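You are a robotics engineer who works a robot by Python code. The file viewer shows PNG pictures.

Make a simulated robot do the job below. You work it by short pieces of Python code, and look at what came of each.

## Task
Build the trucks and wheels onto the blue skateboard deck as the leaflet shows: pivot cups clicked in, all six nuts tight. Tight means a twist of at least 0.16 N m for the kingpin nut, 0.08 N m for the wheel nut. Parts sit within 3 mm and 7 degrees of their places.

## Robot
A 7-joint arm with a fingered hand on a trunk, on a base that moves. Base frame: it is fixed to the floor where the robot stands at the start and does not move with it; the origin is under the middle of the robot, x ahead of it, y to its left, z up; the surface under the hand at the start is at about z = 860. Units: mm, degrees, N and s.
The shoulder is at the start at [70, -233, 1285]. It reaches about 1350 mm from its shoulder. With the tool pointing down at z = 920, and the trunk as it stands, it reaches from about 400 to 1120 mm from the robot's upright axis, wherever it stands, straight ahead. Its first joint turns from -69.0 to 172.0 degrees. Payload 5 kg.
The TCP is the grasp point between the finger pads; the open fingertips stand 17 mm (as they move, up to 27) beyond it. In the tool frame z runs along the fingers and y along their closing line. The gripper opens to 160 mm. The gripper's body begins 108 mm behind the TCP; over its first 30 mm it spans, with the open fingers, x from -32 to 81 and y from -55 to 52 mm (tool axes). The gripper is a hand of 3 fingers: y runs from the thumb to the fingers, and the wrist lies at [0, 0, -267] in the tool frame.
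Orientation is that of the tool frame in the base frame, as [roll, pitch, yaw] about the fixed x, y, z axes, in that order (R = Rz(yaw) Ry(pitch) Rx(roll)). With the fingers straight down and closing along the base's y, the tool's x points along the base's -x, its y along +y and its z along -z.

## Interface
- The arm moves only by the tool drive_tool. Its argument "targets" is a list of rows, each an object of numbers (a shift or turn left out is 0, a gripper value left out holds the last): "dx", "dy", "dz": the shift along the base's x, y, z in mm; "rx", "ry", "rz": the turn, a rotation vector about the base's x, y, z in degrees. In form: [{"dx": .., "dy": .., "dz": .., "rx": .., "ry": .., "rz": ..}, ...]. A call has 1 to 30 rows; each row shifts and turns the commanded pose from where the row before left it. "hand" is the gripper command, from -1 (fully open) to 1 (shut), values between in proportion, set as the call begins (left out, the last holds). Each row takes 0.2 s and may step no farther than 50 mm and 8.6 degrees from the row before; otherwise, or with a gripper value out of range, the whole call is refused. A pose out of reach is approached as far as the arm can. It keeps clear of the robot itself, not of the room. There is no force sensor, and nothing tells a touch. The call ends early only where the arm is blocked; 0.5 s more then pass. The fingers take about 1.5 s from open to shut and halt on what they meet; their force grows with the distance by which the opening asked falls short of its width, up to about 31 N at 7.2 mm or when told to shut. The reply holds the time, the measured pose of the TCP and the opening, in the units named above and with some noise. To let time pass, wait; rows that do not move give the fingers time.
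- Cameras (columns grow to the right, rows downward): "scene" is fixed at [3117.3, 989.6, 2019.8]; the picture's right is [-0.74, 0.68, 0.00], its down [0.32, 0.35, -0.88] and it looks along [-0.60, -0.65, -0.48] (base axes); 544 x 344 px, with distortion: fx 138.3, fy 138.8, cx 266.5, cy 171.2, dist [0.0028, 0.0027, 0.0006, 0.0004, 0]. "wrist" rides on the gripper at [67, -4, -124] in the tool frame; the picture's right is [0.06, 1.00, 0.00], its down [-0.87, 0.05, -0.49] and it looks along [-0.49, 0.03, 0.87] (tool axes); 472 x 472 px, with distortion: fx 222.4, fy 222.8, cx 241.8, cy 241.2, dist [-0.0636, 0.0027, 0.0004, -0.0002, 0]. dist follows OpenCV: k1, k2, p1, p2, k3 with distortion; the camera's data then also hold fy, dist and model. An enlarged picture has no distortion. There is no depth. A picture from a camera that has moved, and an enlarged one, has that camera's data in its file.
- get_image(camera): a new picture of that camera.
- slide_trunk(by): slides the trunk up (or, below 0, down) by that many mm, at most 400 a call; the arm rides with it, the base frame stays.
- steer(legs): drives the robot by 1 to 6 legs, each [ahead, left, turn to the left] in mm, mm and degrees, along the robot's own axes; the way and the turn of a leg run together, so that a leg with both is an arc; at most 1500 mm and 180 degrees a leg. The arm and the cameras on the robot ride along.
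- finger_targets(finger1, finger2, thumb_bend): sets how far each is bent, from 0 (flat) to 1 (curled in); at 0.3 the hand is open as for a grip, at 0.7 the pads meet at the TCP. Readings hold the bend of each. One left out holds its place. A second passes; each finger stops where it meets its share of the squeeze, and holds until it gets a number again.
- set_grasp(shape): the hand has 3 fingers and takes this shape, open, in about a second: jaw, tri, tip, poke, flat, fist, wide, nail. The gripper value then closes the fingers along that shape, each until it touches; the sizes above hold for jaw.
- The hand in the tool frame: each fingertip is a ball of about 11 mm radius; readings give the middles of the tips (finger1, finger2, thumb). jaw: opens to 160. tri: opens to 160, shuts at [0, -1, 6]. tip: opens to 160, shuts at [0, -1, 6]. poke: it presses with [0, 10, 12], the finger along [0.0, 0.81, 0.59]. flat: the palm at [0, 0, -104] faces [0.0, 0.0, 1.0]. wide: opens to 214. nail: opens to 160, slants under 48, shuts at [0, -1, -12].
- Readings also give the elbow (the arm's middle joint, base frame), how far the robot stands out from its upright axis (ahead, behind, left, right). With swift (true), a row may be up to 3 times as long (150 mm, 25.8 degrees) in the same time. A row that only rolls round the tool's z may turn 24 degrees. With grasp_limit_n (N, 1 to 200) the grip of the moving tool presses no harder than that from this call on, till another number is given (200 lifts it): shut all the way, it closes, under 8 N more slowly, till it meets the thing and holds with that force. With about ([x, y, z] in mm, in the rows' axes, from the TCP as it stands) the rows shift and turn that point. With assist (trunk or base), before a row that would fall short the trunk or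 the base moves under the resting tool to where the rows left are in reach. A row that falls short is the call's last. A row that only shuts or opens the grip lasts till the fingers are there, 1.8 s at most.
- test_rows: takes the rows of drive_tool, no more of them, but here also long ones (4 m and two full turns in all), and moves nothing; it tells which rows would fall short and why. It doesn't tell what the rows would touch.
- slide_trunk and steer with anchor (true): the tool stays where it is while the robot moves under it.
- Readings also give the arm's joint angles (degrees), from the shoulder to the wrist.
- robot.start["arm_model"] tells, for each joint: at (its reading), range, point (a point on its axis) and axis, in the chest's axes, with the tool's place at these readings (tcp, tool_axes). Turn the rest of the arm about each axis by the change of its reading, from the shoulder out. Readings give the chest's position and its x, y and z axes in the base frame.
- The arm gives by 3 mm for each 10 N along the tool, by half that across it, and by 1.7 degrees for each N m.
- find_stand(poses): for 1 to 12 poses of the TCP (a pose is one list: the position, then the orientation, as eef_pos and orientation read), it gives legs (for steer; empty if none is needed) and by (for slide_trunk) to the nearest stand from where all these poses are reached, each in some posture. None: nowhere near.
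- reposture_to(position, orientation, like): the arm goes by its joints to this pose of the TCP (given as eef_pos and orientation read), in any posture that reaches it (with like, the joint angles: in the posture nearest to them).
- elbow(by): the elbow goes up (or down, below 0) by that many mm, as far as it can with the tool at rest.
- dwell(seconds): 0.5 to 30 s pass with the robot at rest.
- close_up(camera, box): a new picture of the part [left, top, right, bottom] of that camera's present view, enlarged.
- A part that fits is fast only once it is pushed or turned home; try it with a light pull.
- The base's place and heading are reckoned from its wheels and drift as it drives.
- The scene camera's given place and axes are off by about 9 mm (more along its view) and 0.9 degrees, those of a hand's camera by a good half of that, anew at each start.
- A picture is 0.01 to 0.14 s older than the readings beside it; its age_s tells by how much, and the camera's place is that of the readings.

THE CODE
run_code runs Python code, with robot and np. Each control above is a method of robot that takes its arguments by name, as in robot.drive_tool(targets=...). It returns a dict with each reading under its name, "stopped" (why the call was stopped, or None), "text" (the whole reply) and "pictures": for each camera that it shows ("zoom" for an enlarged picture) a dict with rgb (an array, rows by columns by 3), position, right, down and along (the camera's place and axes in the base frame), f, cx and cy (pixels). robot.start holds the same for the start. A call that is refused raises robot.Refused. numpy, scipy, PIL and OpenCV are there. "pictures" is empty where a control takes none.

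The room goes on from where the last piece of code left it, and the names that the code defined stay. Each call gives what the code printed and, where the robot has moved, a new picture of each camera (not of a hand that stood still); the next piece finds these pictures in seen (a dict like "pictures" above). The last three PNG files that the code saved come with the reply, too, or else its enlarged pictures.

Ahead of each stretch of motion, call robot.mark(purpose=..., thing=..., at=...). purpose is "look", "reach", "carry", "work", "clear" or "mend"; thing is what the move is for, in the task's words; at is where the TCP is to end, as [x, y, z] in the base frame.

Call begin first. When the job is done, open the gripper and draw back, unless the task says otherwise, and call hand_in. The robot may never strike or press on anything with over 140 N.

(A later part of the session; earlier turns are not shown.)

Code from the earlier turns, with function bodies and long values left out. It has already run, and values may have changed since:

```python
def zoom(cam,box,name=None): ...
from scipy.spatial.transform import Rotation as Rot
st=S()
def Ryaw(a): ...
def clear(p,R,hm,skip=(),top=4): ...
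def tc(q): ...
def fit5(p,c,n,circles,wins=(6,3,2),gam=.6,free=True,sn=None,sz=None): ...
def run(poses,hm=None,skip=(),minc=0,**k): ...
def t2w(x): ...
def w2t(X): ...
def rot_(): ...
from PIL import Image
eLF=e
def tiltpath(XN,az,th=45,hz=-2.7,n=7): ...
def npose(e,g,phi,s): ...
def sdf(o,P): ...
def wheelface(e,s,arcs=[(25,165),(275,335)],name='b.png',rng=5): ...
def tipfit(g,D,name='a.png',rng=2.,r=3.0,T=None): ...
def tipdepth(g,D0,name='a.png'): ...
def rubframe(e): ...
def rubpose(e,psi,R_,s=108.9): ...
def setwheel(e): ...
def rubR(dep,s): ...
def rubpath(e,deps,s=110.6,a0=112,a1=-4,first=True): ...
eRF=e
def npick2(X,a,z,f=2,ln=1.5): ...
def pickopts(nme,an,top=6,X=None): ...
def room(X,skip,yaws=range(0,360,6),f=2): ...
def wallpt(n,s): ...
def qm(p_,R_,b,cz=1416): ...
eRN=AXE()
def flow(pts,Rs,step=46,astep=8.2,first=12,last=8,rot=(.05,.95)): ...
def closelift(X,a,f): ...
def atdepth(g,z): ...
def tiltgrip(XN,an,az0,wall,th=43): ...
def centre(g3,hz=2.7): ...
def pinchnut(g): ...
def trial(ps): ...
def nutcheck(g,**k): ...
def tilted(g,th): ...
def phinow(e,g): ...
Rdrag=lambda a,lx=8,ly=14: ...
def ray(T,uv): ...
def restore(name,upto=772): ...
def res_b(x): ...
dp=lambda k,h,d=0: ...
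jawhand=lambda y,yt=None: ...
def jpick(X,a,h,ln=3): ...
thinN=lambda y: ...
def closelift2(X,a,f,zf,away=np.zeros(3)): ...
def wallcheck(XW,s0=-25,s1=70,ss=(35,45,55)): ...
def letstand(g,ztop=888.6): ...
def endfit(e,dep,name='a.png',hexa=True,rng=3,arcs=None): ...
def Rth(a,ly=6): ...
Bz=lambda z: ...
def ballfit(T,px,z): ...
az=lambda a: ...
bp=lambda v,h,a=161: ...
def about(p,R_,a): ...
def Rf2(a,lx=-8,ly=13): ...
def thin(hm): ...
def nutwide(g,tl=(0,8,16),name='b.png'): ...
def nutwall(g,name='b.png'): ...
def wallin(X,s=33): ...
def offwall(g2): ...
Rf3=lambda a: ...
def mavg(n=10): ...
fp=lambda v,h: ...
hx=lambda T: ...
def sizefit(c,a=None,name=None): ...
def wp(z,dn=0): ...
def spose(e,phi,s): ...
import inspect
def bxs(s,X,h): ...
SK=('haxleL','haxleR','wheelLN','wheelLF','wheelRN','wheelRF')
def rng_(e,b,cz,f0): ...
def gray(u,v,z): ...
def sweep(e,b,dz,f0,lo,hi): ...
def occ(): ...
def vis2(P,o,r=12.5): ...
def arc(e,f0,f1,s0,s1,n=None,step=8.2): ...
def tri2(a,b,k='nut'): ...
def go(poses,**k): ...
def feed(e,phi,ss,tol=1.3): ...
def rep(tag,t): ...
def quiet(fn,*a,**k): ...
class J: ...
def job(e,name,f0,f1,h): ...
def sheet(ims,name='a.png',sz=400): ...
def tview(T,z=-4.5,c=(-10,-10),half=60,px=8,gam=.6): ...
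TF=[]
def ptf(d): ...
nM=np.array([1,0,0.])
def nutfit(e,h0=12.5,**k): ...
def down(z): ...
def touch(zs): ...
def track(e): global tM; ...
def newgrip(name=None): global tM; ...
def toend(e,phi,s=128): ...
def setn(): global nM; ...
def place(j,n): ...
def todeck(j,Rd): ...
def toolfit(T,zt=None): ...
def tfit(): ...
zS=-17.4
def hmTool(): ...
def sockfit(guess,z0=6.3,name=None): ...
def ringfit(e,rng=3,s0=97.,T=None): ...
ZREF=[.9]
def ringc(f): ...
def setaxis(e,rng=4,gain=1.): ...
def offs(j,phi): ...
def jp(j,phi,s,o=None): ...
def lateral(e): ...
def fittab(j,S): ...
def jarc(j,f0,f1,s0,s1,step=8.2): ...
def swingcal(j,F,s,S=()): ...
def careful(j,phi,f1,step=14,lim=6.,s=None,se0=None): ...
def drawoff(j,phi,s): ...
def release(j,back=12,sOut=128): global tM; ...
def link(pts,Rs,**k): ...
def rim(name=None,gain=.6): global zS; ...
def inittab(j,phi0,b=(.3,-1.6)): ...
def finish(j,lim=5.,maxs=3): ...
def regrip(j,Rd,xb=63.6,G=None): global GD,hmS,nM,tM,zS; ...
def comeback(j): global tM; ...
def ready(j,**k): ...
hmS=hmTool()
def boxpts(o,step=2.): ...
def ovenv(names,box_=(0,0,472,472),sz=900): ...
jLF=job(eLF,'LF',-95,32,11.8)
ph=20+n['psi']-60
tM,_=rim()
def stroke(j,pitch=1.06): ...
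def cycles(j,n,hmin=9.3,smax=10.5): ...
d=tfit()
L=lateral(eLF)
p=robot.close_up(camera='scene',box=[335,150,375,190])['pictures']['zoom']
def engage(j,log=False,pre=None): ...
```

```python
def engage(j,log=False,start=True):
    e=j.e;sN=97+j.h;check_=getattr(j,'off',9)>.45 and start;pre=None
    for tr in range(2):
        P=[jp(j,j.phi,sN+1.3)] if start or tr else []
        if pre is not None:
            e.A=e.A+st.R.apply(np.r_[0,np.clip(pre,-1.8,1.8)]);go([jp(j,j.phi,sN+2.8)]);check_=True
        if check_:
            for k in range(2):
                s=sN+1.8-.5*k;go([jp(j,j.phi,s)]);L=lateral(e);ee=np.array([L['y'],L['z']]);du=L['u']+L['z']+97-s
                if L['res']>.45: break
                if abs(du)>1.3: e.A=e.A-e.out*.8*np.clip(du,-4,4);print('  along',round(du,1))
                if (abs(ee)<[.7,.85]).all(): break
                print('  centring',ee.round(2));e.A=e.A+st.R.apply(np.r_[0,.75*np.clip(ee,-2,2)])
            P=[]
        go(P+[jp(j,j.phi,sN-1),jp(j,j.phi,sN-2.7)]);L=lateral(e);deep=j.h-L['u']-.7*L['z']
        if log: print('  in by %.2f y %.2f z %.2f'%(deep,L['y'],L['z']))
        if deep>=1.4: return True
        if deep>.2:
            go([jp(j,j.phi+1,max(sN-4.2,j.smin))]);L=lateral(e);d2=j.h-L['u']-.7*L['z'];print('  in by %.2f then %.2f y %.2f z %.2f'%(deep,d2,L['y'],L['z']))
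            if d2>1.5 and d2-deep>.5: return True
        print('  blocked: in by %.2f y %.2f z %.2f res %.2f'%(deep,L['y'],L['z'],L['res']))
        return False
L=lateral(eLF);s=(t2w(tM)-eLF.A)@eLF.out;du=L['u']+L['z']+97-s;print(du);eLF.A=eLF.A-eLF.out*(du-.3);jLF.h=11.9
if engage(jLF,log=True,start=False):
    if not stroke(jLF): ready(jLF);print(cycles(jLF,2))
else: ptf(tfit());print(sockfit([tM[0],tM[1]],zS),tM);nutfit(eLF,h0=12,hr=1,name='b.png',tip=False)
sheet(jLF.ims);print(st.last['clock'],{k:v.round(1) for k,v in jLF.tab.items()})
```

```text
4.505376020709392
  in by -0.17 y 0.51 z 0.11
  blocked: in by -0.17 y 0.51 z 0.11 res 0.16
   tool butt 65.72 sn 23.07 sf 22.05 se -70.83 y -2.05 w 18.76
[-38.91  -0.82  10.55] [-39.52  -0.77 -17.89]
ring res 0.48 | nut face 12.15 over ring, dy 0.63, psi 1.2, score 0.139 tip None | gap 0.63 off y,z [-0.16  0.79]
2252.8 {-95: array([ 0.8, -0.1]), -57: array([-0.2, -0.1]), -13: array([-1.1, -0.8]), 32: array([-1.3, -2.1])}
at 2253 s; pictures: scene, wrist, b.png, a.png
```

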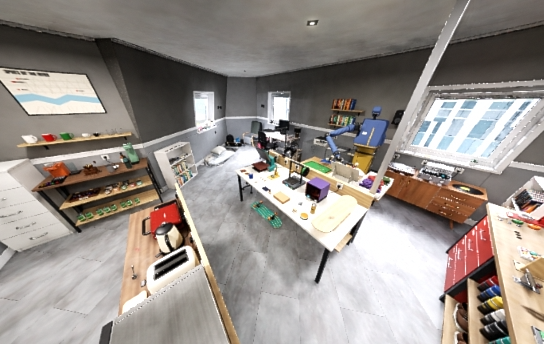

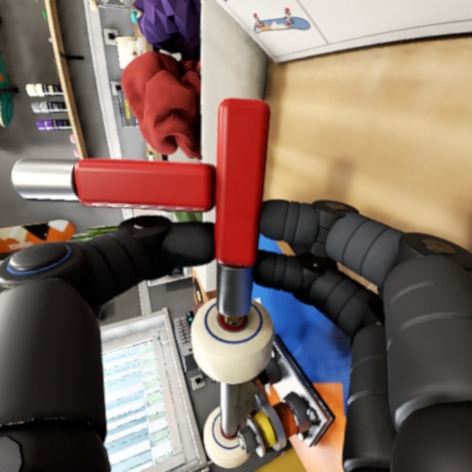

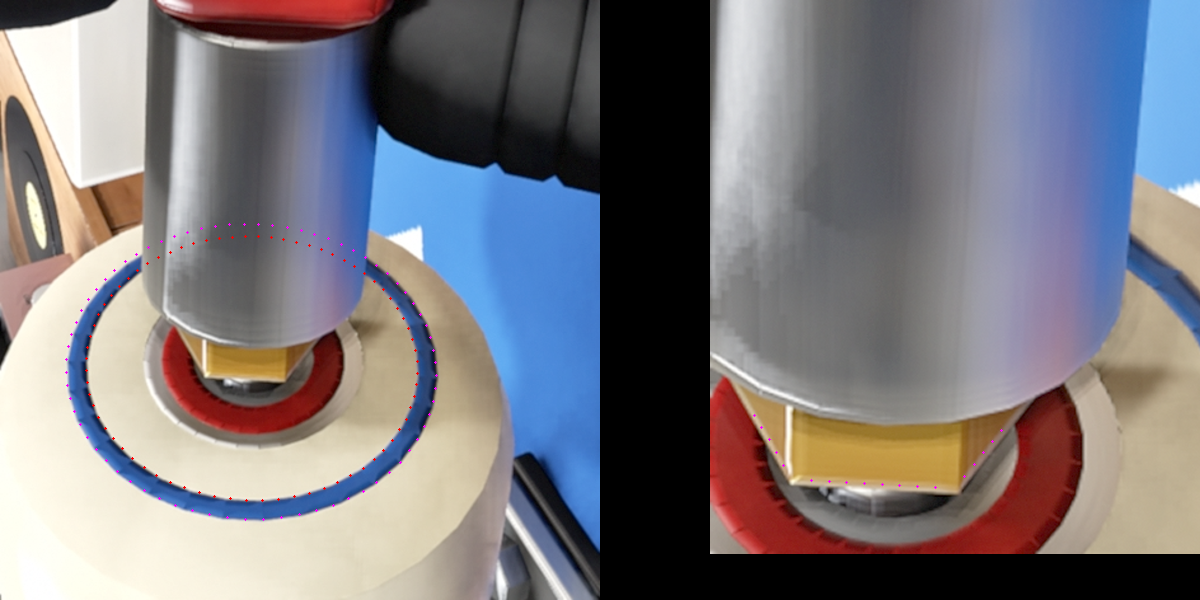

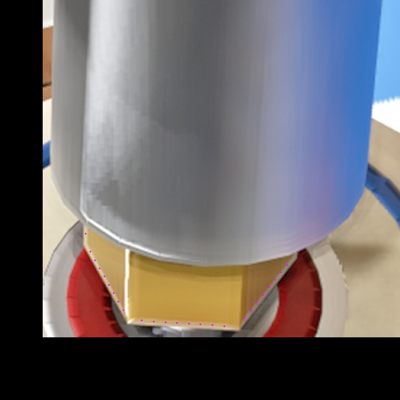

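```python
def depth(j):
    L=lateral(j.e);return j.h-L['u']-.7*L['z'],L
def feel(j,tries=((-1.,0,-3),(-1.,-.9,0),(-1.,.9,3),(-1.9,0,-3))):
    e=j.e;s=(t2w(tM)-e.A)@e.out;o0=offs(j,j.phi)[1:]
    for dy,dz,df in tries:
        o=o0+[dy,dz];go([jp(j,j.phi+df,s+.3,o),jp(j,j.phi+df*.5,s-1.1,o)]);s-=1.1;dp,L=depth(j);print('  try',dy,dz,df,'in by %.2f y %.2f z %.2f'%(dp,L['y'],L['z']),'rot',st.R.inv().apply(rot_()).round(2))
        if dp>.6:
            go([jp(j,j.phi+df*.5,s-1.6,o)]);s-=1.6;d2,L=depth(j);print('   then %.2f y %.2f z %.2f'%(d2,L['y'],L['z']))
            if d2>1.5:
                e.A=e.A+st.R.apply([0,dy*.8,dz*.8])-e.out*(97+j.h-d2-s);j.phi+=df*.5;return True
    e.A=e.A-e.out*(97+j.h-dp-s);return False
ok=feel(jLF);print(ok,eLF.A);ptf(tfit());nutfit(eLF,h0=12,hr=1,name='b.png',tip=False)
```

```text
try -1.0 0 -3 in by 0.07 y 1.30 z 0.54 rot [-0.57  0.11  1.14]
  try -1.0 -0.9 0 in by 0.43 y 1.56 z 1.13 rot [-0.39  0.28  1.15]
  try -1.0 0.9 3 in by 0.30 y 1.25 z 0.63 rot [-0.39 -0.22  1.22]
  try -1.9 0 -3 in by 0.94 y 2.27 z 1.64 rot [-0.26 -0.06  1.2 ]
   then 1.26 y 1.86 z 2.33
False [605.37 491.87 984.61]
   tool butt 66.27 sn 22.65 sf 21.49 se -72.05 y -2.35 w 19.18
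ring res 0.41 | nut face 11.72 over ring, dy 0.66, psi -11.1, score 0.055 tip None | gap 0.69 off y,z [1.16 3.24]
at 2256 s; pictures: scene, wrist, b.png
```

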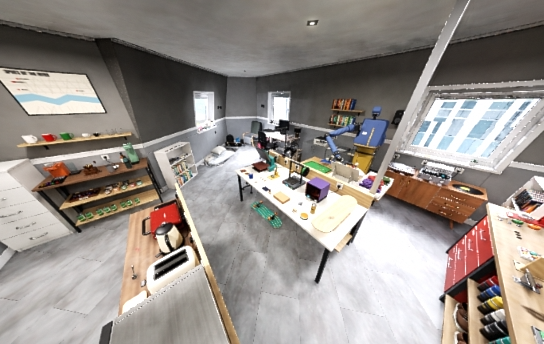

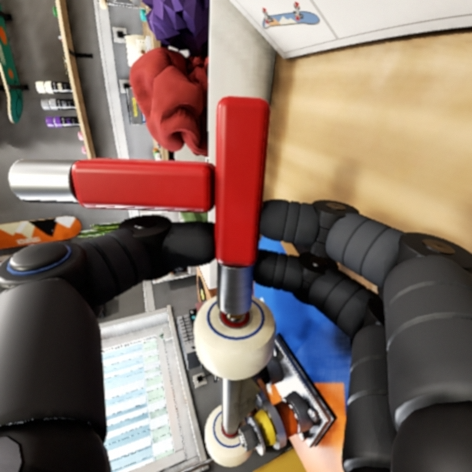

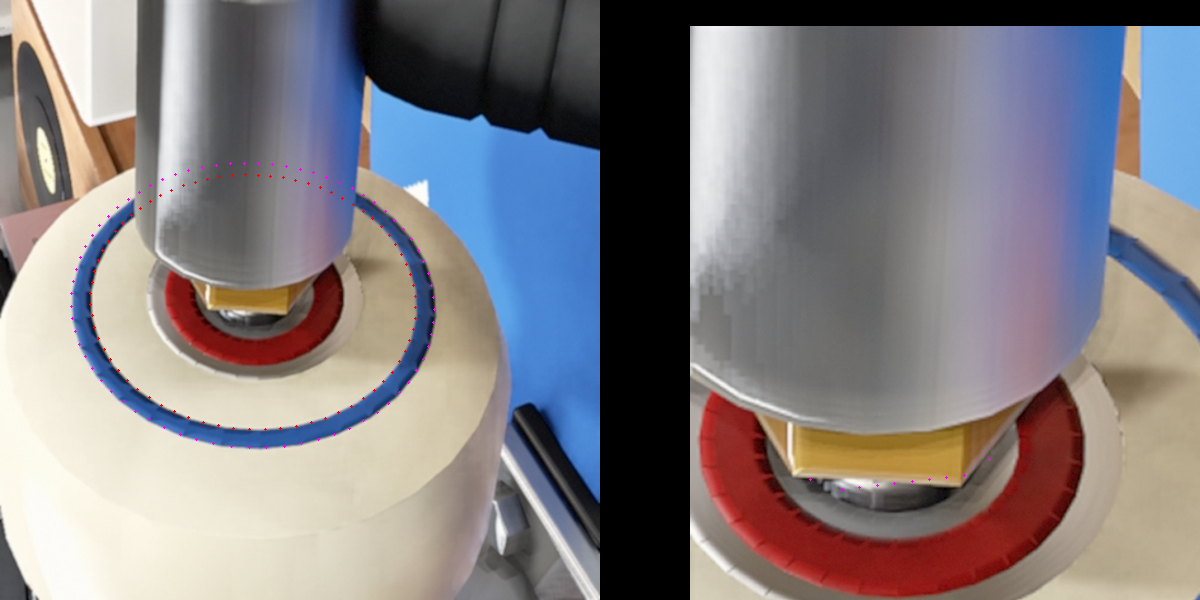

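```python
eLF.A=eLF.A+eLF.out*2;RDf=Ryaw(177.8)
regrip(jLF,RDf,xb=63.,G=[583,255,936])
jLF.phi=-4.5;robot.mark(purpose='carry',thing='T-tool',at=[float(x) for x in spose(eLF,-4.5,104)[0]])
run(toend(eLF,jLF.phi,130),hmS,skip=('haxleR','haxleL'),minc=6);tM,_=rim();setaxis(eLF,rng=8,gain=.7);n=nutfit(eLF,h0=12,hr=1.5,name='a.png',tip=True);ptf(TF[-1]);print(eLF.A,nM)
```

```text
clear [(32.7, 'hmidL', 'tool', 0), (51.5, 'tailL0', 'nail', 0), (58.6, 'hbodyL', 'tool', 0)] 23
t 2261.3 cmd [583.  255.  928.5] meas-cmd [ 0.89 -3.65  6.81] rot [-0.57  0.   -1.39] gap 15.5 q [94, 35, -125, 116, -59, -12, -99] 
   tool butt 65.52 sn 21.49 sf 20.56 se -72.35 y -2.50 w 19.32
   tool butt 63.86 sn 18.05 sf 17.55 se -72.69 y -1.00 w 19.81
[-0.7  -3.1   6.13]
18.0 [[14.7, 18.9, -13.2], [-14.9, 18.0, -12.9], [-0.3, -20.8, -13.6]]
   tool butt 63.67 sn 17.33 sf 17.38 se -73.87 y -2.06 w 19.70 t 2267.10 gap 17.00 mx -41.31 my 0.27 zn -16.41 zl -16.72 zS -16.78 sink -0.09
clear [(25.5, 'wheelLF', 'tool', 11), (32.7, 'deck', 'th2', 0), (50.5, 'brackL', 'f21', 11)] 12
t 2270.0 cmd [778.78 488.25 969.37] meas-cmd [ 1.33 -2.48  5.54] rot [-0.35  0.3  -1.29] gap 16.7 q [93, 12, -118, 85, -59, 6, -102] 
axis [ 1.   -0.03  0.01] -> [ 1.   -0.01  0.01] ring moved [2.3 1.7 1.7] res 0.13
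ring res 0.24 | nut face 12.01 over ring, dy 0.09, psi -0.5, score 0.138 tip 13.86 | gap 20.08 off y,z [-2.43 -0.25]
   tool butt 63.88 sn 17.41 sf 17.19 se -73.60 y -2.08 w 19.97 t 2270.00 gap 16.70 mx -41.27 my 0.47 zn -15.39 zl -17.04 zS -16.94 sink -0.33
[609.66 491.65 986.55] [ 1.   -0.02  0.  ]
at 2270 s; pictures: scene, wrist, b.png, a.png
```

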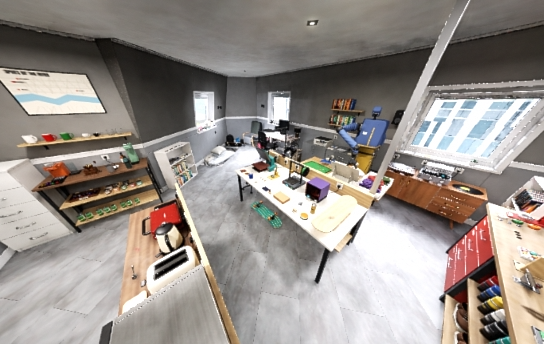

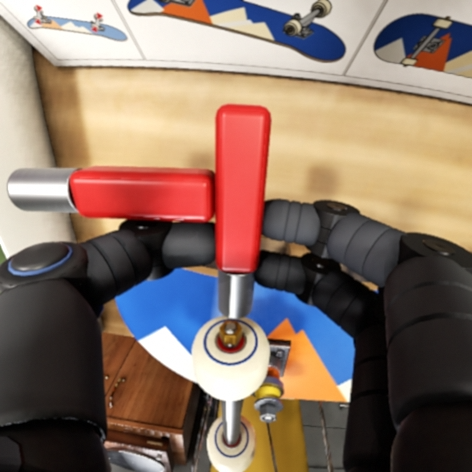

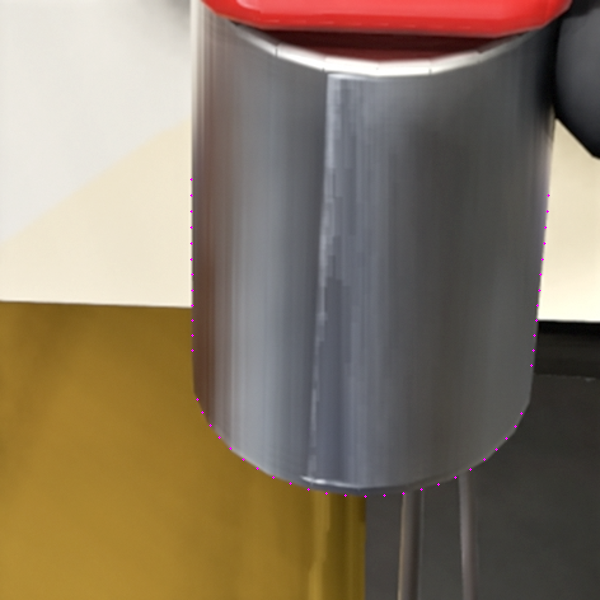

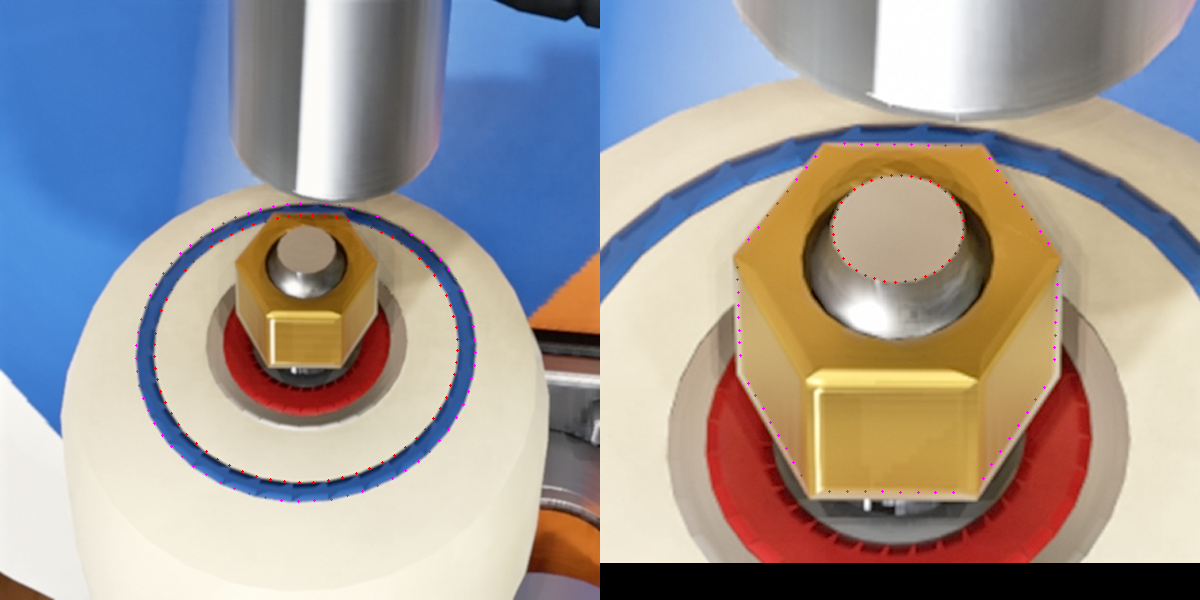

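```python
ZREF[0]=.6;eLF.sag=.66;eRF.sag=.5
def lateral(e):
    """the nut's axis against the socket's rest place in the hand: sideways, height (by size), apparent distance"""
    f=ringfit(e,3);f2=fit5(f['T'],f['c'],f['d'],f['cs'],free=True,sn=1.,wins=(3,2));f2['o']=o=f['o'];c=ringc(f2)+st.R.inv().apply([0,0,getattr(e,'sag',.4)]);X=o+(c-o)*(zS+ZREF[0]-o[2])/(c-o)[2];u=(tM-X)@nM-.9*(o[0]-X[0])/(X[2]-o[2])
    return dict(y=(c-tM+nM*((tM-c)@nM))[1],z=c[2]-zS-ZREF[0],u=u,res=f2['res'],f=f)
jLF.phi=-5;inittab(jLF,-5);jLF.h=11.8;robot.mark(purpose='work',thing='left far wheel nut',at=[float(x) for x in spose(eLF,-5,103)[0]])
go([jp(jLF,-5,s) for s in(122,115,97+jLF.h+3.5)]);ready(jLF);jLF.off=9
if engage(jLF,log=True):
    if not stroke(jLF): ready(jLF);print(cycles(jLF,1))
else: ptf(tfit());print(sockfit([tM[0],tM[1]],zS),tM);nutfit(eLF,h0=12,hr=1,name='b.png',tip=False)
sheet(jLF.ims[-3:]);print(st.last['clock'],{k:v.round(1) for k,v in jLF.tab.items()},eLF.A)
```

```text
LF #0 h 11.69 (count 11.80) psi 0.8 | du 0.16 y -0.74 z -0.03 res 0.14 | mouth [-41.1   0.4 -16.9] zn -17.0 butt 63.9 sink -0.3 se -73.6 w 19.99 gap 16.7
  in by 2.12 y -0.24 z 0.20
    [(32, 0.4, 0.3, 0.3)] twist -1.1
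LF #1 h 12.47 (count 11.71) psi 2.0 | du -4.02 y 0.75 z 3.83 res 0.15 | mouth [-38.4   0.6 -18.4] zn -16.4 butt 77.3 sink -60.8 se -70.7 w 20.08 gap 15.8
tool has crept
False
2278.8 {-95: array([ 1.9, -1.3]), -57: array([ 1.4, -0.4]), -13: array([0.2, 0. ]), 32: array([-0.7, -0.5])} [609.67 493.17 985.95]
at 2279 s; pictures: scene, wrist, a.png
```

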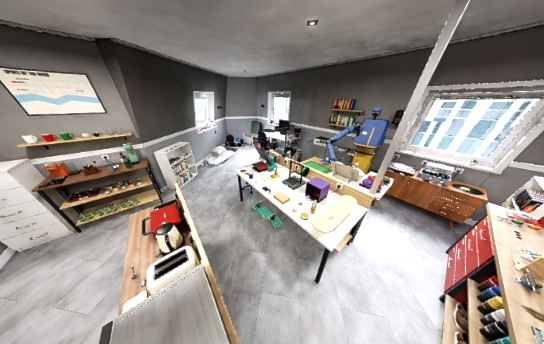

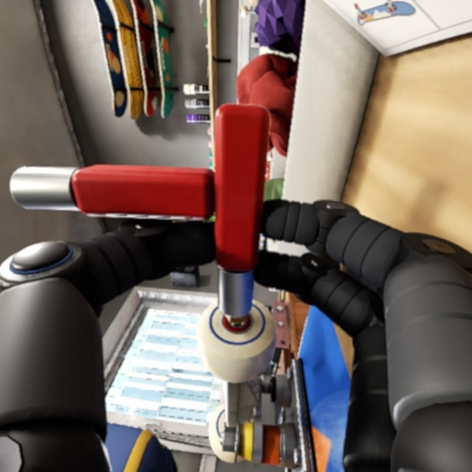

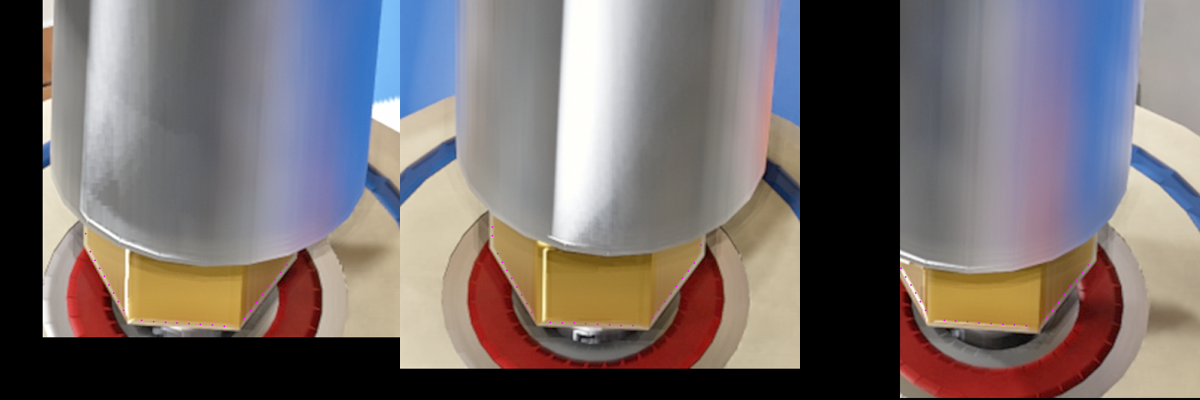

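```python
BUTT=[63.9];_tf=toolfit
exec(inspect.getsource(_tf).replace('def toolfit(T,zt=None)','def toolfit2(T,zt=None,b=None)').replace('butt=edge(colx(-6,3),xs,55,78,-1)','butt=b or edge(colx(-6,3),xs,55,78,-1)'))
def tfit():
    T=tc(zoom('wrist',[40,70,300,330]));d=toolfit2(T);lean_=st.R.apply([0,0,-1.]);redback=st.R.apply([1,0,0])[0]>0 and lean_[1]<-.95 and st.p[1]>300
    if TF[-1].get('same',1) and st.last['finger_gap']<25 and (abs(d['butt']-BUTT[0])>2.2 or redback): d=toolfit2(T,b=BUTT[0]);d['w']=np.nan
    else: BUTT[0]=d['butt']
    return d
TF.pop();zS=-16.9;tM=np.array([-41.1,.4,zS]);eLF.A=np.array([609.66,492.17,986.5])
tM,_=rim();ptf(TF[-1]);L=lateral(eLF);s=(t2w(tM)-eLF.A)@eLF.out;em=(w2t(eLF.A+eLF.out*s)-tM+offs(jLF,-95))[1:];ee=np.array([L['y'],L['z']])-em;print({k:round(v,2) for k,v in L.items() if k!='f'},s,ee)
jLF.tab[-95]=jLF.tab[-95]+ee*.8;jLF.tab[-57]=jLF.tab[-57]+ee*.4;jLF.h=11.72;jLF.phi=-94;jLF.off=9;jLF.se0=TF[-1]['se']
print(cycles(jLF,3));sheet(jLF.ims[-3:]);print(st.last['clock'],{k:v.round(1) for k,v in jLF.tab.items()},eLF.A)
```

```text
tool butt 63.90 sn 18.49 sf 19.34 se -72.86 y 1.31 w nan t 2278.80 gap 15.80 mx -40.84 my 0.52 zn -12.32 zl -16.13 zS -16.44 sink 1.74
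{'y': np.float64(0.93), 'z': np.float64(1.87), 'u': np.float64(13.18), 'res': 0.15} 111.98596389196784 [0.94 2.38]
    [(-57, -0.8, 0.3, 0.0), (-13, -0.3, 0.2, 0.3), (32, 0.2, 0.3, 0.9)] twist -1.4
LF #2 h 12.19 (count 11.37) psi 1.9 | du 1.86 y 0.91 z -0.21 res 0.17 | mouth [-41.    0.1 -16.4] zn -15.9 butt 64.0 sink 5.7 se -71.1 w nan gap 15.5
    [(-57, 0.1, -0.4, 0.6), (-13, -0.5, 0.3, 0.6), (32, -0.4, 0.3, 1.1)] twist -0.1
LF #3 h 11.63 (count 11.02) psi 2.1 | du 1.65 y 0.68 z -1.00 res 0.15 | mouth [-40.5  -0.2 -15.6] zn -15.4 butt 64.0 sink 5.9 se -71.4 w nan gap 15.5
    [(32, 0.5, 0.5, 1.3)] twist -1.1
LF #4 h 10.79 (count 10.66) psi 0.9 | du 3.77 y 1.41 z -1.54 res 0.15 | mouth [-39.9  -0.4 -14.1] zn -13.5 butt 63.9 sink 6.8 se -71.1 w nan gap 15.3
True
2314.6 {-95: array([2.7, 0.6]), -57: array([1.3, 0.6]), -13: array([-0.4,  0. ]), 32: array([-1. , -0.2])} [607.82 492.31 985.02]
at 2315 s; pictures: scene, wrist, a.png
```

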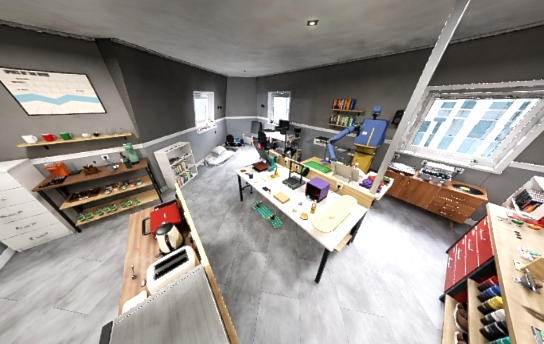

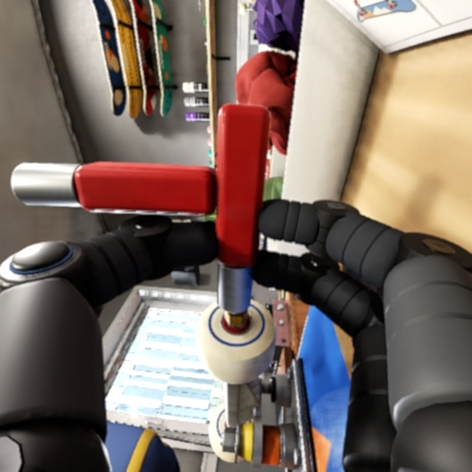

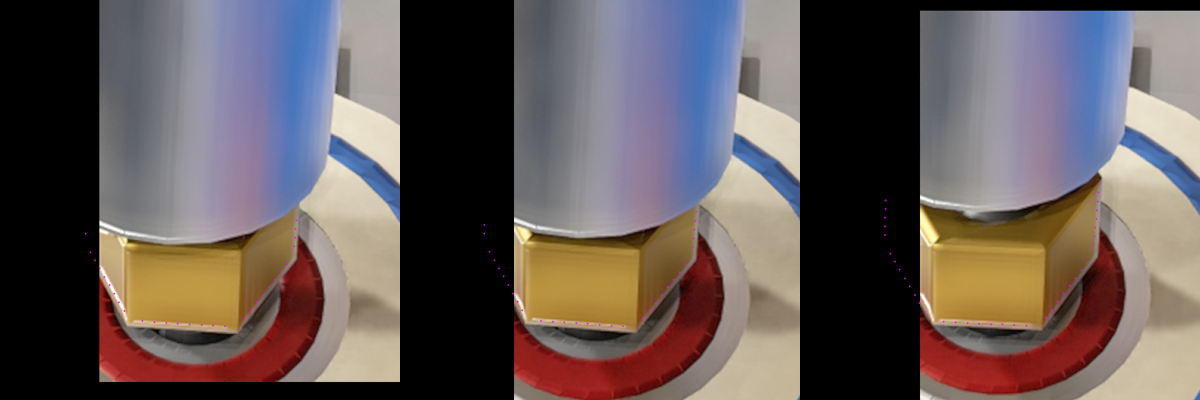

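```python
def worn():
    sk=np.mean([d['sink'] for d in TF[-2:]]);return zS>-12.8 or sk>9.5 or np.degrees((sk-2-(zS+17))/62)>4.2 or BUTT[0]>67.5
def cycles(j,n,hmin=9.3):
    for k in range(n):
        if j.h<hmin: print('near the seat');return 'near'
        if worn(): print('tool has crept');return 'worn'
        if not engage(j): return 'blocked'
        if stroke(j): print('seated');return 'seated'
        ready(j)
    return 'on'
def comeback(j):
    global tM
    e=j.e;robot.mark(purpose='carry',thing='T-tool',at=[float(x) for x in spose(e,j.phi,102)[0]]);ps=toend(e,j.phi,127);ps[-1]=jp(j,j.phi,127);run(ps,hmS,skip=('haxleR','haxleL'),minc=6)
    tM,_=rim();L=lateral(e);s=(t2w(tM)-e.A)@e.out;em=(w2t(e.A+e.out*s)-tM+offs(j,j.phi))[1:];ee=np.array([L['y'],L['z']])-em;du=L['u']+L['z']+97-s;print('back: off',ee.round(2),'du %.2f res %.2f'%(du,L['res']));assert L['res']<.45 and abs(ee).max()<4.5
    e.A=e.A+st.R.apply(np.r_[0,.8*ee])-e.out*np.clip(du,-4,4)*.7;robot.mark(purpose='work',thing=j.thing,at=[float(x) for x in spose(e,j.phi,102)[0]])
    go([jp(j,j.phi,s) for s in(119,113.5,97+j.h+3.5)]);ready(j);j.off=9
jLF.thing='left far wheel nut';res=cycles(jLF,4);print(res)
if res=='worn':
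    regrip(jLF,RDf,xb=63.,G=[582,255,936]);comeback(jLF);res=cycles(jLF,4);print(res)
sheet(jLF.ims[-6:]);print(st.last['clock'],{k:v.round(1) for k,v in jLF.tab.items()},eLF.A)
```

```text
in by 1.16 then 2.75 y -0.41 z 0.21
    [(32, 0.4, 0.0, 1.1)] twist -1.6
LF #5 h 11.03 (count 10.31) psi 1.7 | du 3.27 y 0.63 z -1.01 res 0.17 | mouth [-40.4  -0.4 -13. ] zn -8.4 butt 63.9 sink 8.3 se -70.0 w nan gap 14.9
  centring [-0.86 -0.68]
    [(32, -0.1, -0.1, 0.4)] twist -1.9
LF #6 h 10.78 (count 9.96) psi 2.8 | du 1.81 y 0.47 z -0.54 res 0.17 | mouth [-40.3  -0.7 -11.6] zn -11.8 butt 63.9 sink 10.0 se -68.5 w nan gap 14.5
tool has crept
worn
clear [(34.6, 'cradle', 'f20', 0), (36.3, 'hmidL', 'tool', 0), (36.6, 'bench', 'f10', 0)] 27
t 2344.2 cmd [582.  255.  928.5] meas-cmd [ 3.19 -3.17  9.58] rot [-0.19  0.23 -1.32] gap 15.3 q [94, 35, -125, 116, -59, -11, -100] 
   tool butt 64.99 sn 21.42 sf 20.74 se -72.24 y -2.97 w 19.12
   tool butt 63.18 sn 17.95 sf 17.82 se -71.55 y -0.80 w 19.63
[ 3.39 -3.26  7.25]
17.4 [[14.7, 17.0, -12.5], [-15.5, 17.8, -12.5], [0.1, -21.3, -14.0]]
   tool butt 63.63 sn 17.73 sf 18.25 se -74.55 y -2.06 w 19.77 t 2350.10 gap 16.40 mx -41.24 my -1.19 zn -15.93 zl -16.12 zS -16.30 sink 0.78
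clear [(21.1, 'wheelLF', 'tool', 18), (22.7, 'brackL', 'palm', 18), (25.2, 'deck', 'palm', 18)] 19
t 2354.3 cmd [774.49 508.48 983.57] meas-cmd [ 4.79 -5.    6.5 ] rot [-0.26  1.5   0.52] gap 16.1 q [54, 32, -92, 73, 8, 52, -120] 
back: off [0.53 0.66] du 0.55 res 0.14
LF #6 h 10.85 (count 9.96) psi 2.9 | du 1.14 y -0.61 z -0.90 res 0.17 | mouth [-41.1  -0.6 -16. ] zn -14.9 butt 63.6 sink 3.4 se -74.8 w nan gap 16.1
    [(32, -0.1, 0.8, 0.1)] twist -1.8
LF #7 h 10.38 (count 9.60) psi 0.2 | du 1.51 y 0.63 z -0.71 res 0.17 | mouth [-40.8  -0.6 -15.3] zn -14.8 butt 63.7 sink 4.6 se -73.3 w nan gap 15.2
  along 1.4
  centring [-0.47 -1.12]
    [(32, -0.6, -0.2, 0.5)] twist -1.6
LF #8 h 10.16 (count 9.25) psi 1.2 | du -0.38 y -0.16 z 1.03 res 0.17 | mouth [-40.8  -0.9 -14.6] zn -10.1 butt 63.7 sink 5.6 se -72.5 w nan gap 14.3
near the seat
near
2378.4 {-95: array([2.7, 0.6]), -57: array([1.3, 0.6]), -13: array([-0.4,  0. ]), 32: array([-1.2,  0.3])} [604.68 492.76 985.4 ]
at 2378 s; pictures: scene, wrist, b.png, a.png
```

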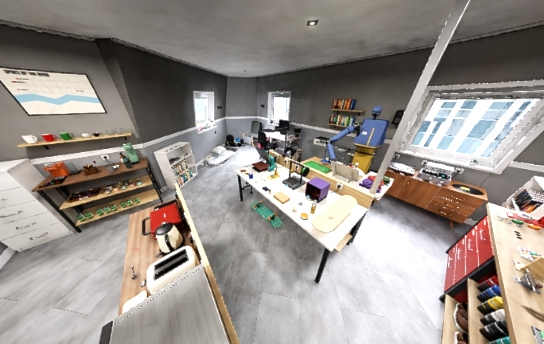

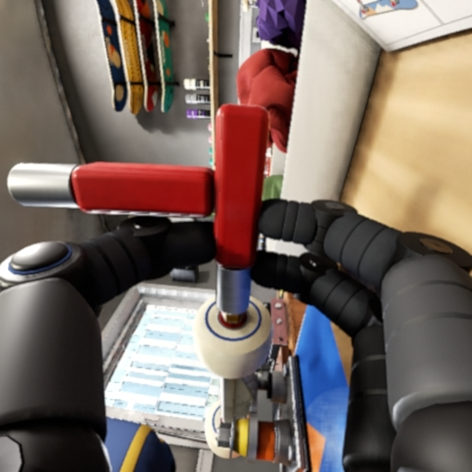

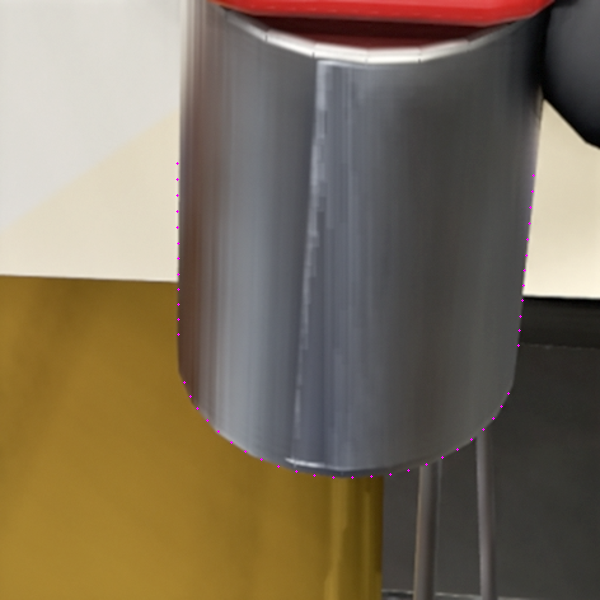

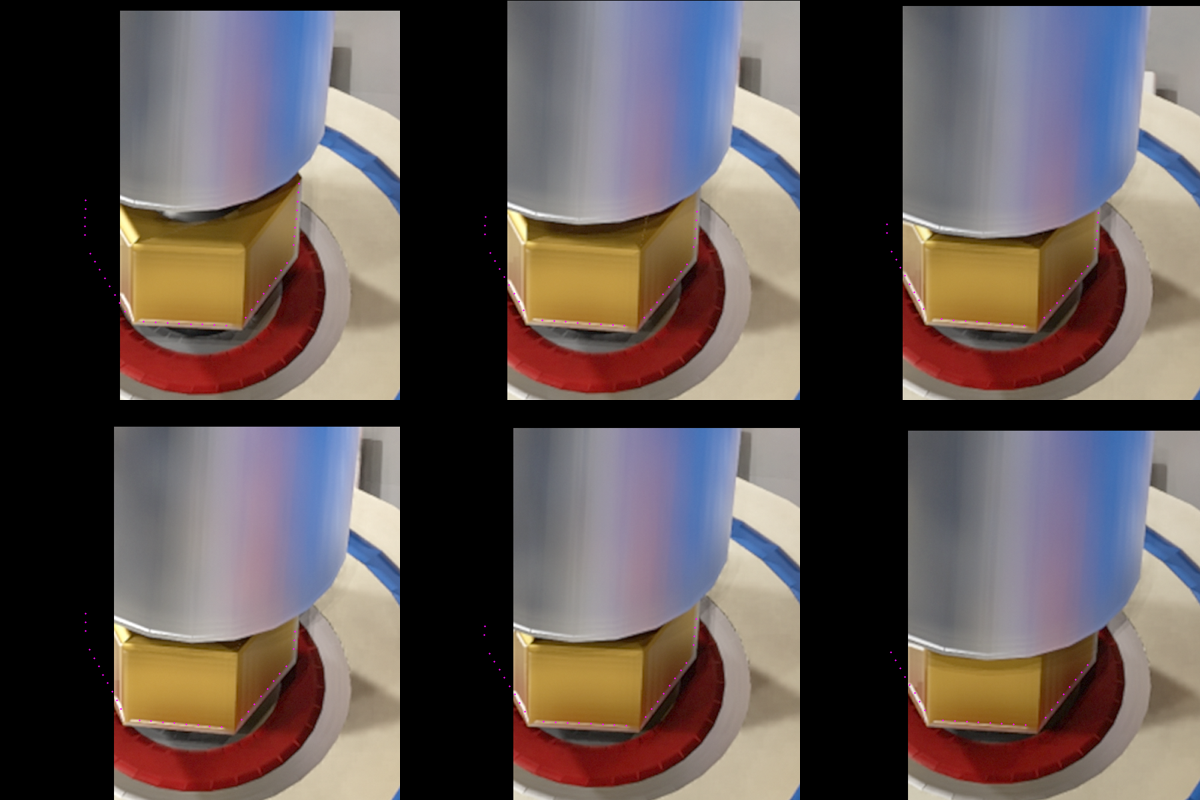

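```python
def careful(j,phi,f1,step=14,lim=6.,s=None,se0=None):
    """turn on in steps, keeping the hand centred on the wheel, till the tool twists in the grip by lim degrees"""
    e=j.e;sf=lambda f:float(np.interp(f,[-62,-40],[j.smin-.4,100.8]));o=offs(j,phi)[1:].copy();tw=0;base_=j.se0
    while phi<f1-.5:
        d_=min(f1-phi,step if tw<1.3 else max(3.,min(7,1.5*(lim-tw))));o=o+(offs(j,phi+d_)-offs(j,phi))[1:];n=int(np.ceil(d_/4.7));r=go([jp(j,phi+d_*k/n,sf(phi+d_*k/n),o) for k in range(1,n+1)]);assert not r['stopped'];phi+=d_
        L=lateral(e);d=tfit();tw=(base_-d['se'])/.8;lag=(st.mR*st.R.inv()).as_rotvec(degrees=True)@e.out
        print('phi %4.0f twist %5.1f lag %5.2f | ring y %5.2f z %5.2f s %.1f res %.2f | se %.1f sn %.1f sf %.1f gap %.1f off'%(phi,tw,lag,L['y'],L['z'],L['u']+97,L['res'],d['se'],d['sn'],d['sf'],st.last['finger_gap']),(o-offs(j,phi)[1:]).round(1))
        if tw<0: base_-=.5*tw*.8;j.se0=base_
        j.cur=(phi,sf(phi),o.copy(),tw)
        if tw>=lim: return True
        if L['res']<.45 and tw<2: ee=np.array([L['y'],L['z']]);o=o+.5*np.clip(ee,-1.5,1.5)*(abs(ee)>[.5,.8])
    return False
def finish(j,lim=4.4,maxs=3):
    for k in range(maxs):
        if zS>-11.5: return 'worn'
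        if not engage(j): return 'blocked'
        go([jp(j,j.phi+3,j.smin-.4)]);a=j.phi+3;p0=j.phi
        if j.h>9.1:
            mid=min(j.f1,a+(j.h-9.)/1.06*360)
            if careful(j,a,mid,step=28,lim=lim): return 'seated'
            a=mid
        if careful(j,a,j.f1,step=13,lim=lim): return 'seated'
        j.h-=1.06*(j.f1-j.b-p0)/360;j.n+=1;f,sO=drawoff(j,j.f1,j.cur[1]);j.phi=j.f0;go(jarc(j,f,j.f0,sO+.5,sO));ready(j)
    return 'on'
jLF.h=9.6;jLF.off=9;res=cycles(jLF,1);print(res)
if res in('on','near'): res=finish(jLF,maxs=3);print(res)
sheet(jLF.ims[-3:]);print(st.last['clock'],eLF.A)
```

```text
[(32, 0.1, 0.5, 0.4)] twist -1.5
LF #9 h 9.03 (count 9.25) psi 2.8 | du 1.78 y -0.04 z -0.30 res 0.18 | mouth [-40.3  -0.8 -13.1] zn -7.9 butt 63.8 sink 5.8 se -71.9 w nan gap 14.0
on
phi  -64 twist  -0.1 lag -0.04 | ring y -0.32 z  0.73 s 102.0 res 0.16 | se -71.8 sn 20.8 sf 19.3 gap 13.8 off [0. 0.]
phi  -36 twist   0.7 lag -0.00 | ring y  0.15 z  1.63 s 100.7 res 0.15 | se -72.4 sn 20.3 sf 18.8 gap 13.8 off [0. 0.]
phi   -8 twist   9.1 lag  0.82 | ring y  1.52 z  1.55 s 100.6 res 0.15 | se -79.1 sn 18.7 sf 14.0 gap 14.9 off [0.  0.8]
seated
2396.1 [603.94 493.32 985.44]
at 2396 s; pictures: scene, wrist, a.png
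```

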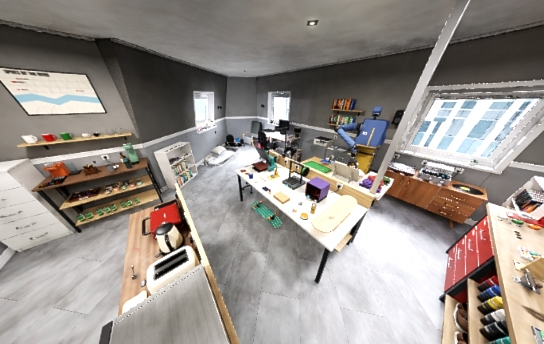

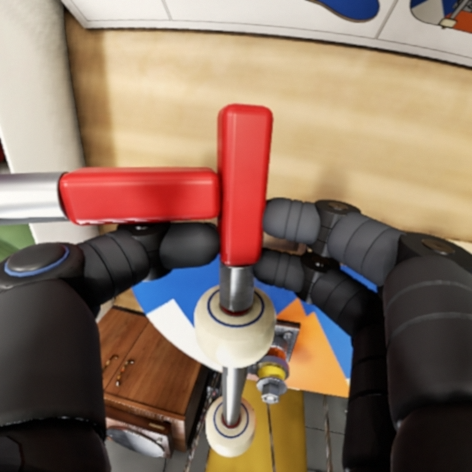

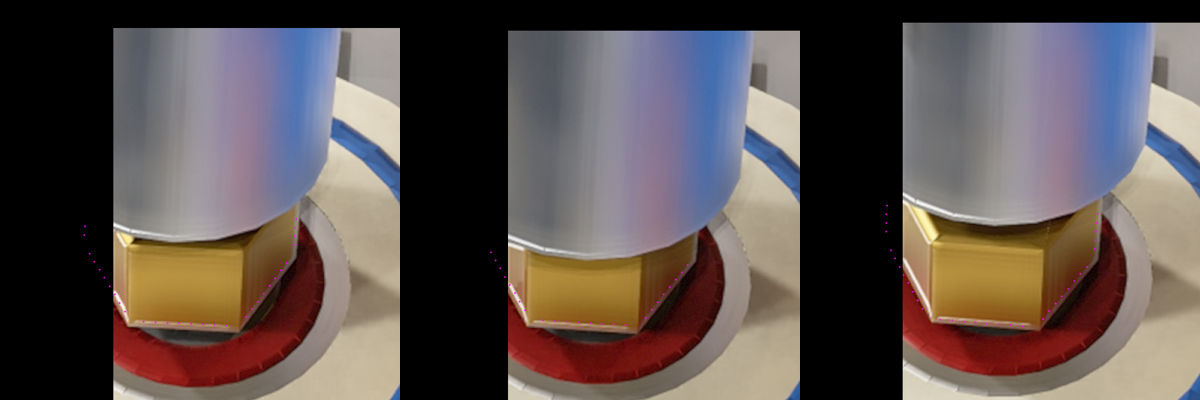

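```python
release(jLF,back=13,sOut=128)
jLF.phi=jLF.phi;regrip(jLF,RDf,xb=63.,G=[580,255,936])
eRF.out=-eRN.out.copy();eRF.A=eRN.A+[2,-2,0];print(eRF.A,eRF.out)
jRF=job(eRF,'RF',-85,42,11.8);jRF.tab=None;jRF.thing='right far wheel nut';jRF.smin=102.2
robot.mark(purpose='carry',thing='T-tool',at=[float(x) for x in spose(eRF,-15,104)[0]])
p1,R1=spose(eRF,25,140);ps=flow([st.p+[10,-5,30],(700,190,1030),p1+[8,15,45],p1],[R1],step=45,astep=7,first=14,rot=(.3,.95))
run(ps,hmS,skip=('haxleR',),minc=12)
tM,_=rim();ptf(TF[-1]);setaxis(eRF,rng=11,gain=.7);n=nutfit(eRF,h0=12,hr=2,name='b.png');print(eRF.A)
for f in(-95,-85,-75,-60,42,48): print(f,clear(*spose(eRF,f,102),hmS,SK,3))
```

```text
unloaded: twist 2.6 lag -0.05
   tool butt 63.75 sn 20.20 sf 18.20 se -73.67 y -2.26 w 18.76 t 2398.40 gap 13.70 mx -40.68 my -0.82 zn -12.52 zl -11.52 zS -12.17 sink 5.40
ring res 0.51 | nut face 7.56 over ring, dy -0.33, psi 28.9, score 0.003 tip 13.4 | gap 27.26 off y,z [2.91 6.91]
flats at 7.7
clear [(40.3, 'hmidL', 'tool', 1), (61.8, 'cradle', 'nail', 19), (61.8, 'tailL0', 'tool', 1)] 20
t 2402.7 cmd [580.  255.  928.5] meas-cmd [ 7.04 -3.   17.29] rot [-0.1   0.58 -1.48] gap 5.0 q [93, 36, -123, 115, -60, -10, -100] 
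   tool butt 63.75 sn 23.99 sf 19.46 se -72.49 y -8.65 w nan
   tool butt 63.75 sn 24.29 sf 20.38 se -72.93 y -8.86 w nan
[ 6.17 -5.23 18.95]
6.8 [[15.3, 15.9, -11.0], [-14.6, -8.8, -24.6], [-0.1, -22.3, -14.6]]
   tool butt 68.68 sn 23.09 sf 15.82 se -73.92 y -8.80 w 19.90 t 2409.40 gap 1.00 mx -34.88 my 0.31 zn -14.14 zl -13.46 zS -15.06 sink 1.39
[590.55  63.95 986.11] [ 1.   -0.08 -0.01]
clear [(32.6, 'deck', 'th2', 0), (34.3, 'wheelRF', 'tool', 10), (61.5, 'wallN', 'tool', 10)] 11
t 2412.1 cmd [764.04  41.84 972.05] meas-cmd [ 6.85 -4.5   4.51] rot [-0.06  0.44 -1.66] gap 0.6 q [98, 29, -132, 87, -75, -2, -113] 
   tool butt 68.64 sn 22.59 sf 15.13 se -73.24 y -8.72 w 19.75 t 2412.10 gap 0.60 mx -35.34 my 0.25 zn -11.42 zl -12.40 zS -13.56 sink 0.48
axis [ 1.   -0.08 -0.01] -> [ 1.    0.01 -0.03] ring moved [-2.1 -2.1  8.6] res 0.67
ring res 0.82 | nut face 11.93 over ring, dy -0.64, psi -13.9, score 0.012 tip 14.93 | gap 35.44 off y,z [ 4.29 -9.36]
[588.19  53.62 997.22]
-95 [(-7.2, 'deck', 'f20'), (-6.5, 'tailR0', 'f20'), (1.6, 'tailR1', 'f20')]
-85 [(-7.0, 'tailR0', 'f20'), (-6.2, 'deck', 'f20'), (6.6, 'tailR1', 'f20')]
-75 [(-4.9, 'tailR0', 'f20'), (-2.1, 'deck', 'f20'), (9.5, 'tailR1', 'f20')]
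-60 [(9.4, 'tailR0', 'f20'), (10.3, 'deck', 'f21'), (18.7, 'tailR1', 'f20')]
42 [(28.2, 'hmidR', 'tool'), (31.7, 'deck', 'th1'), (31.8, 'brack', 'th1')]
48 [(28.1, 'hmidR', 'tool'), (28.4, 'brack', 'th1'), (28.9, 'deck', 'th1')]
at 2412 s; pictures: scene, wrist, a.png, b.png
```

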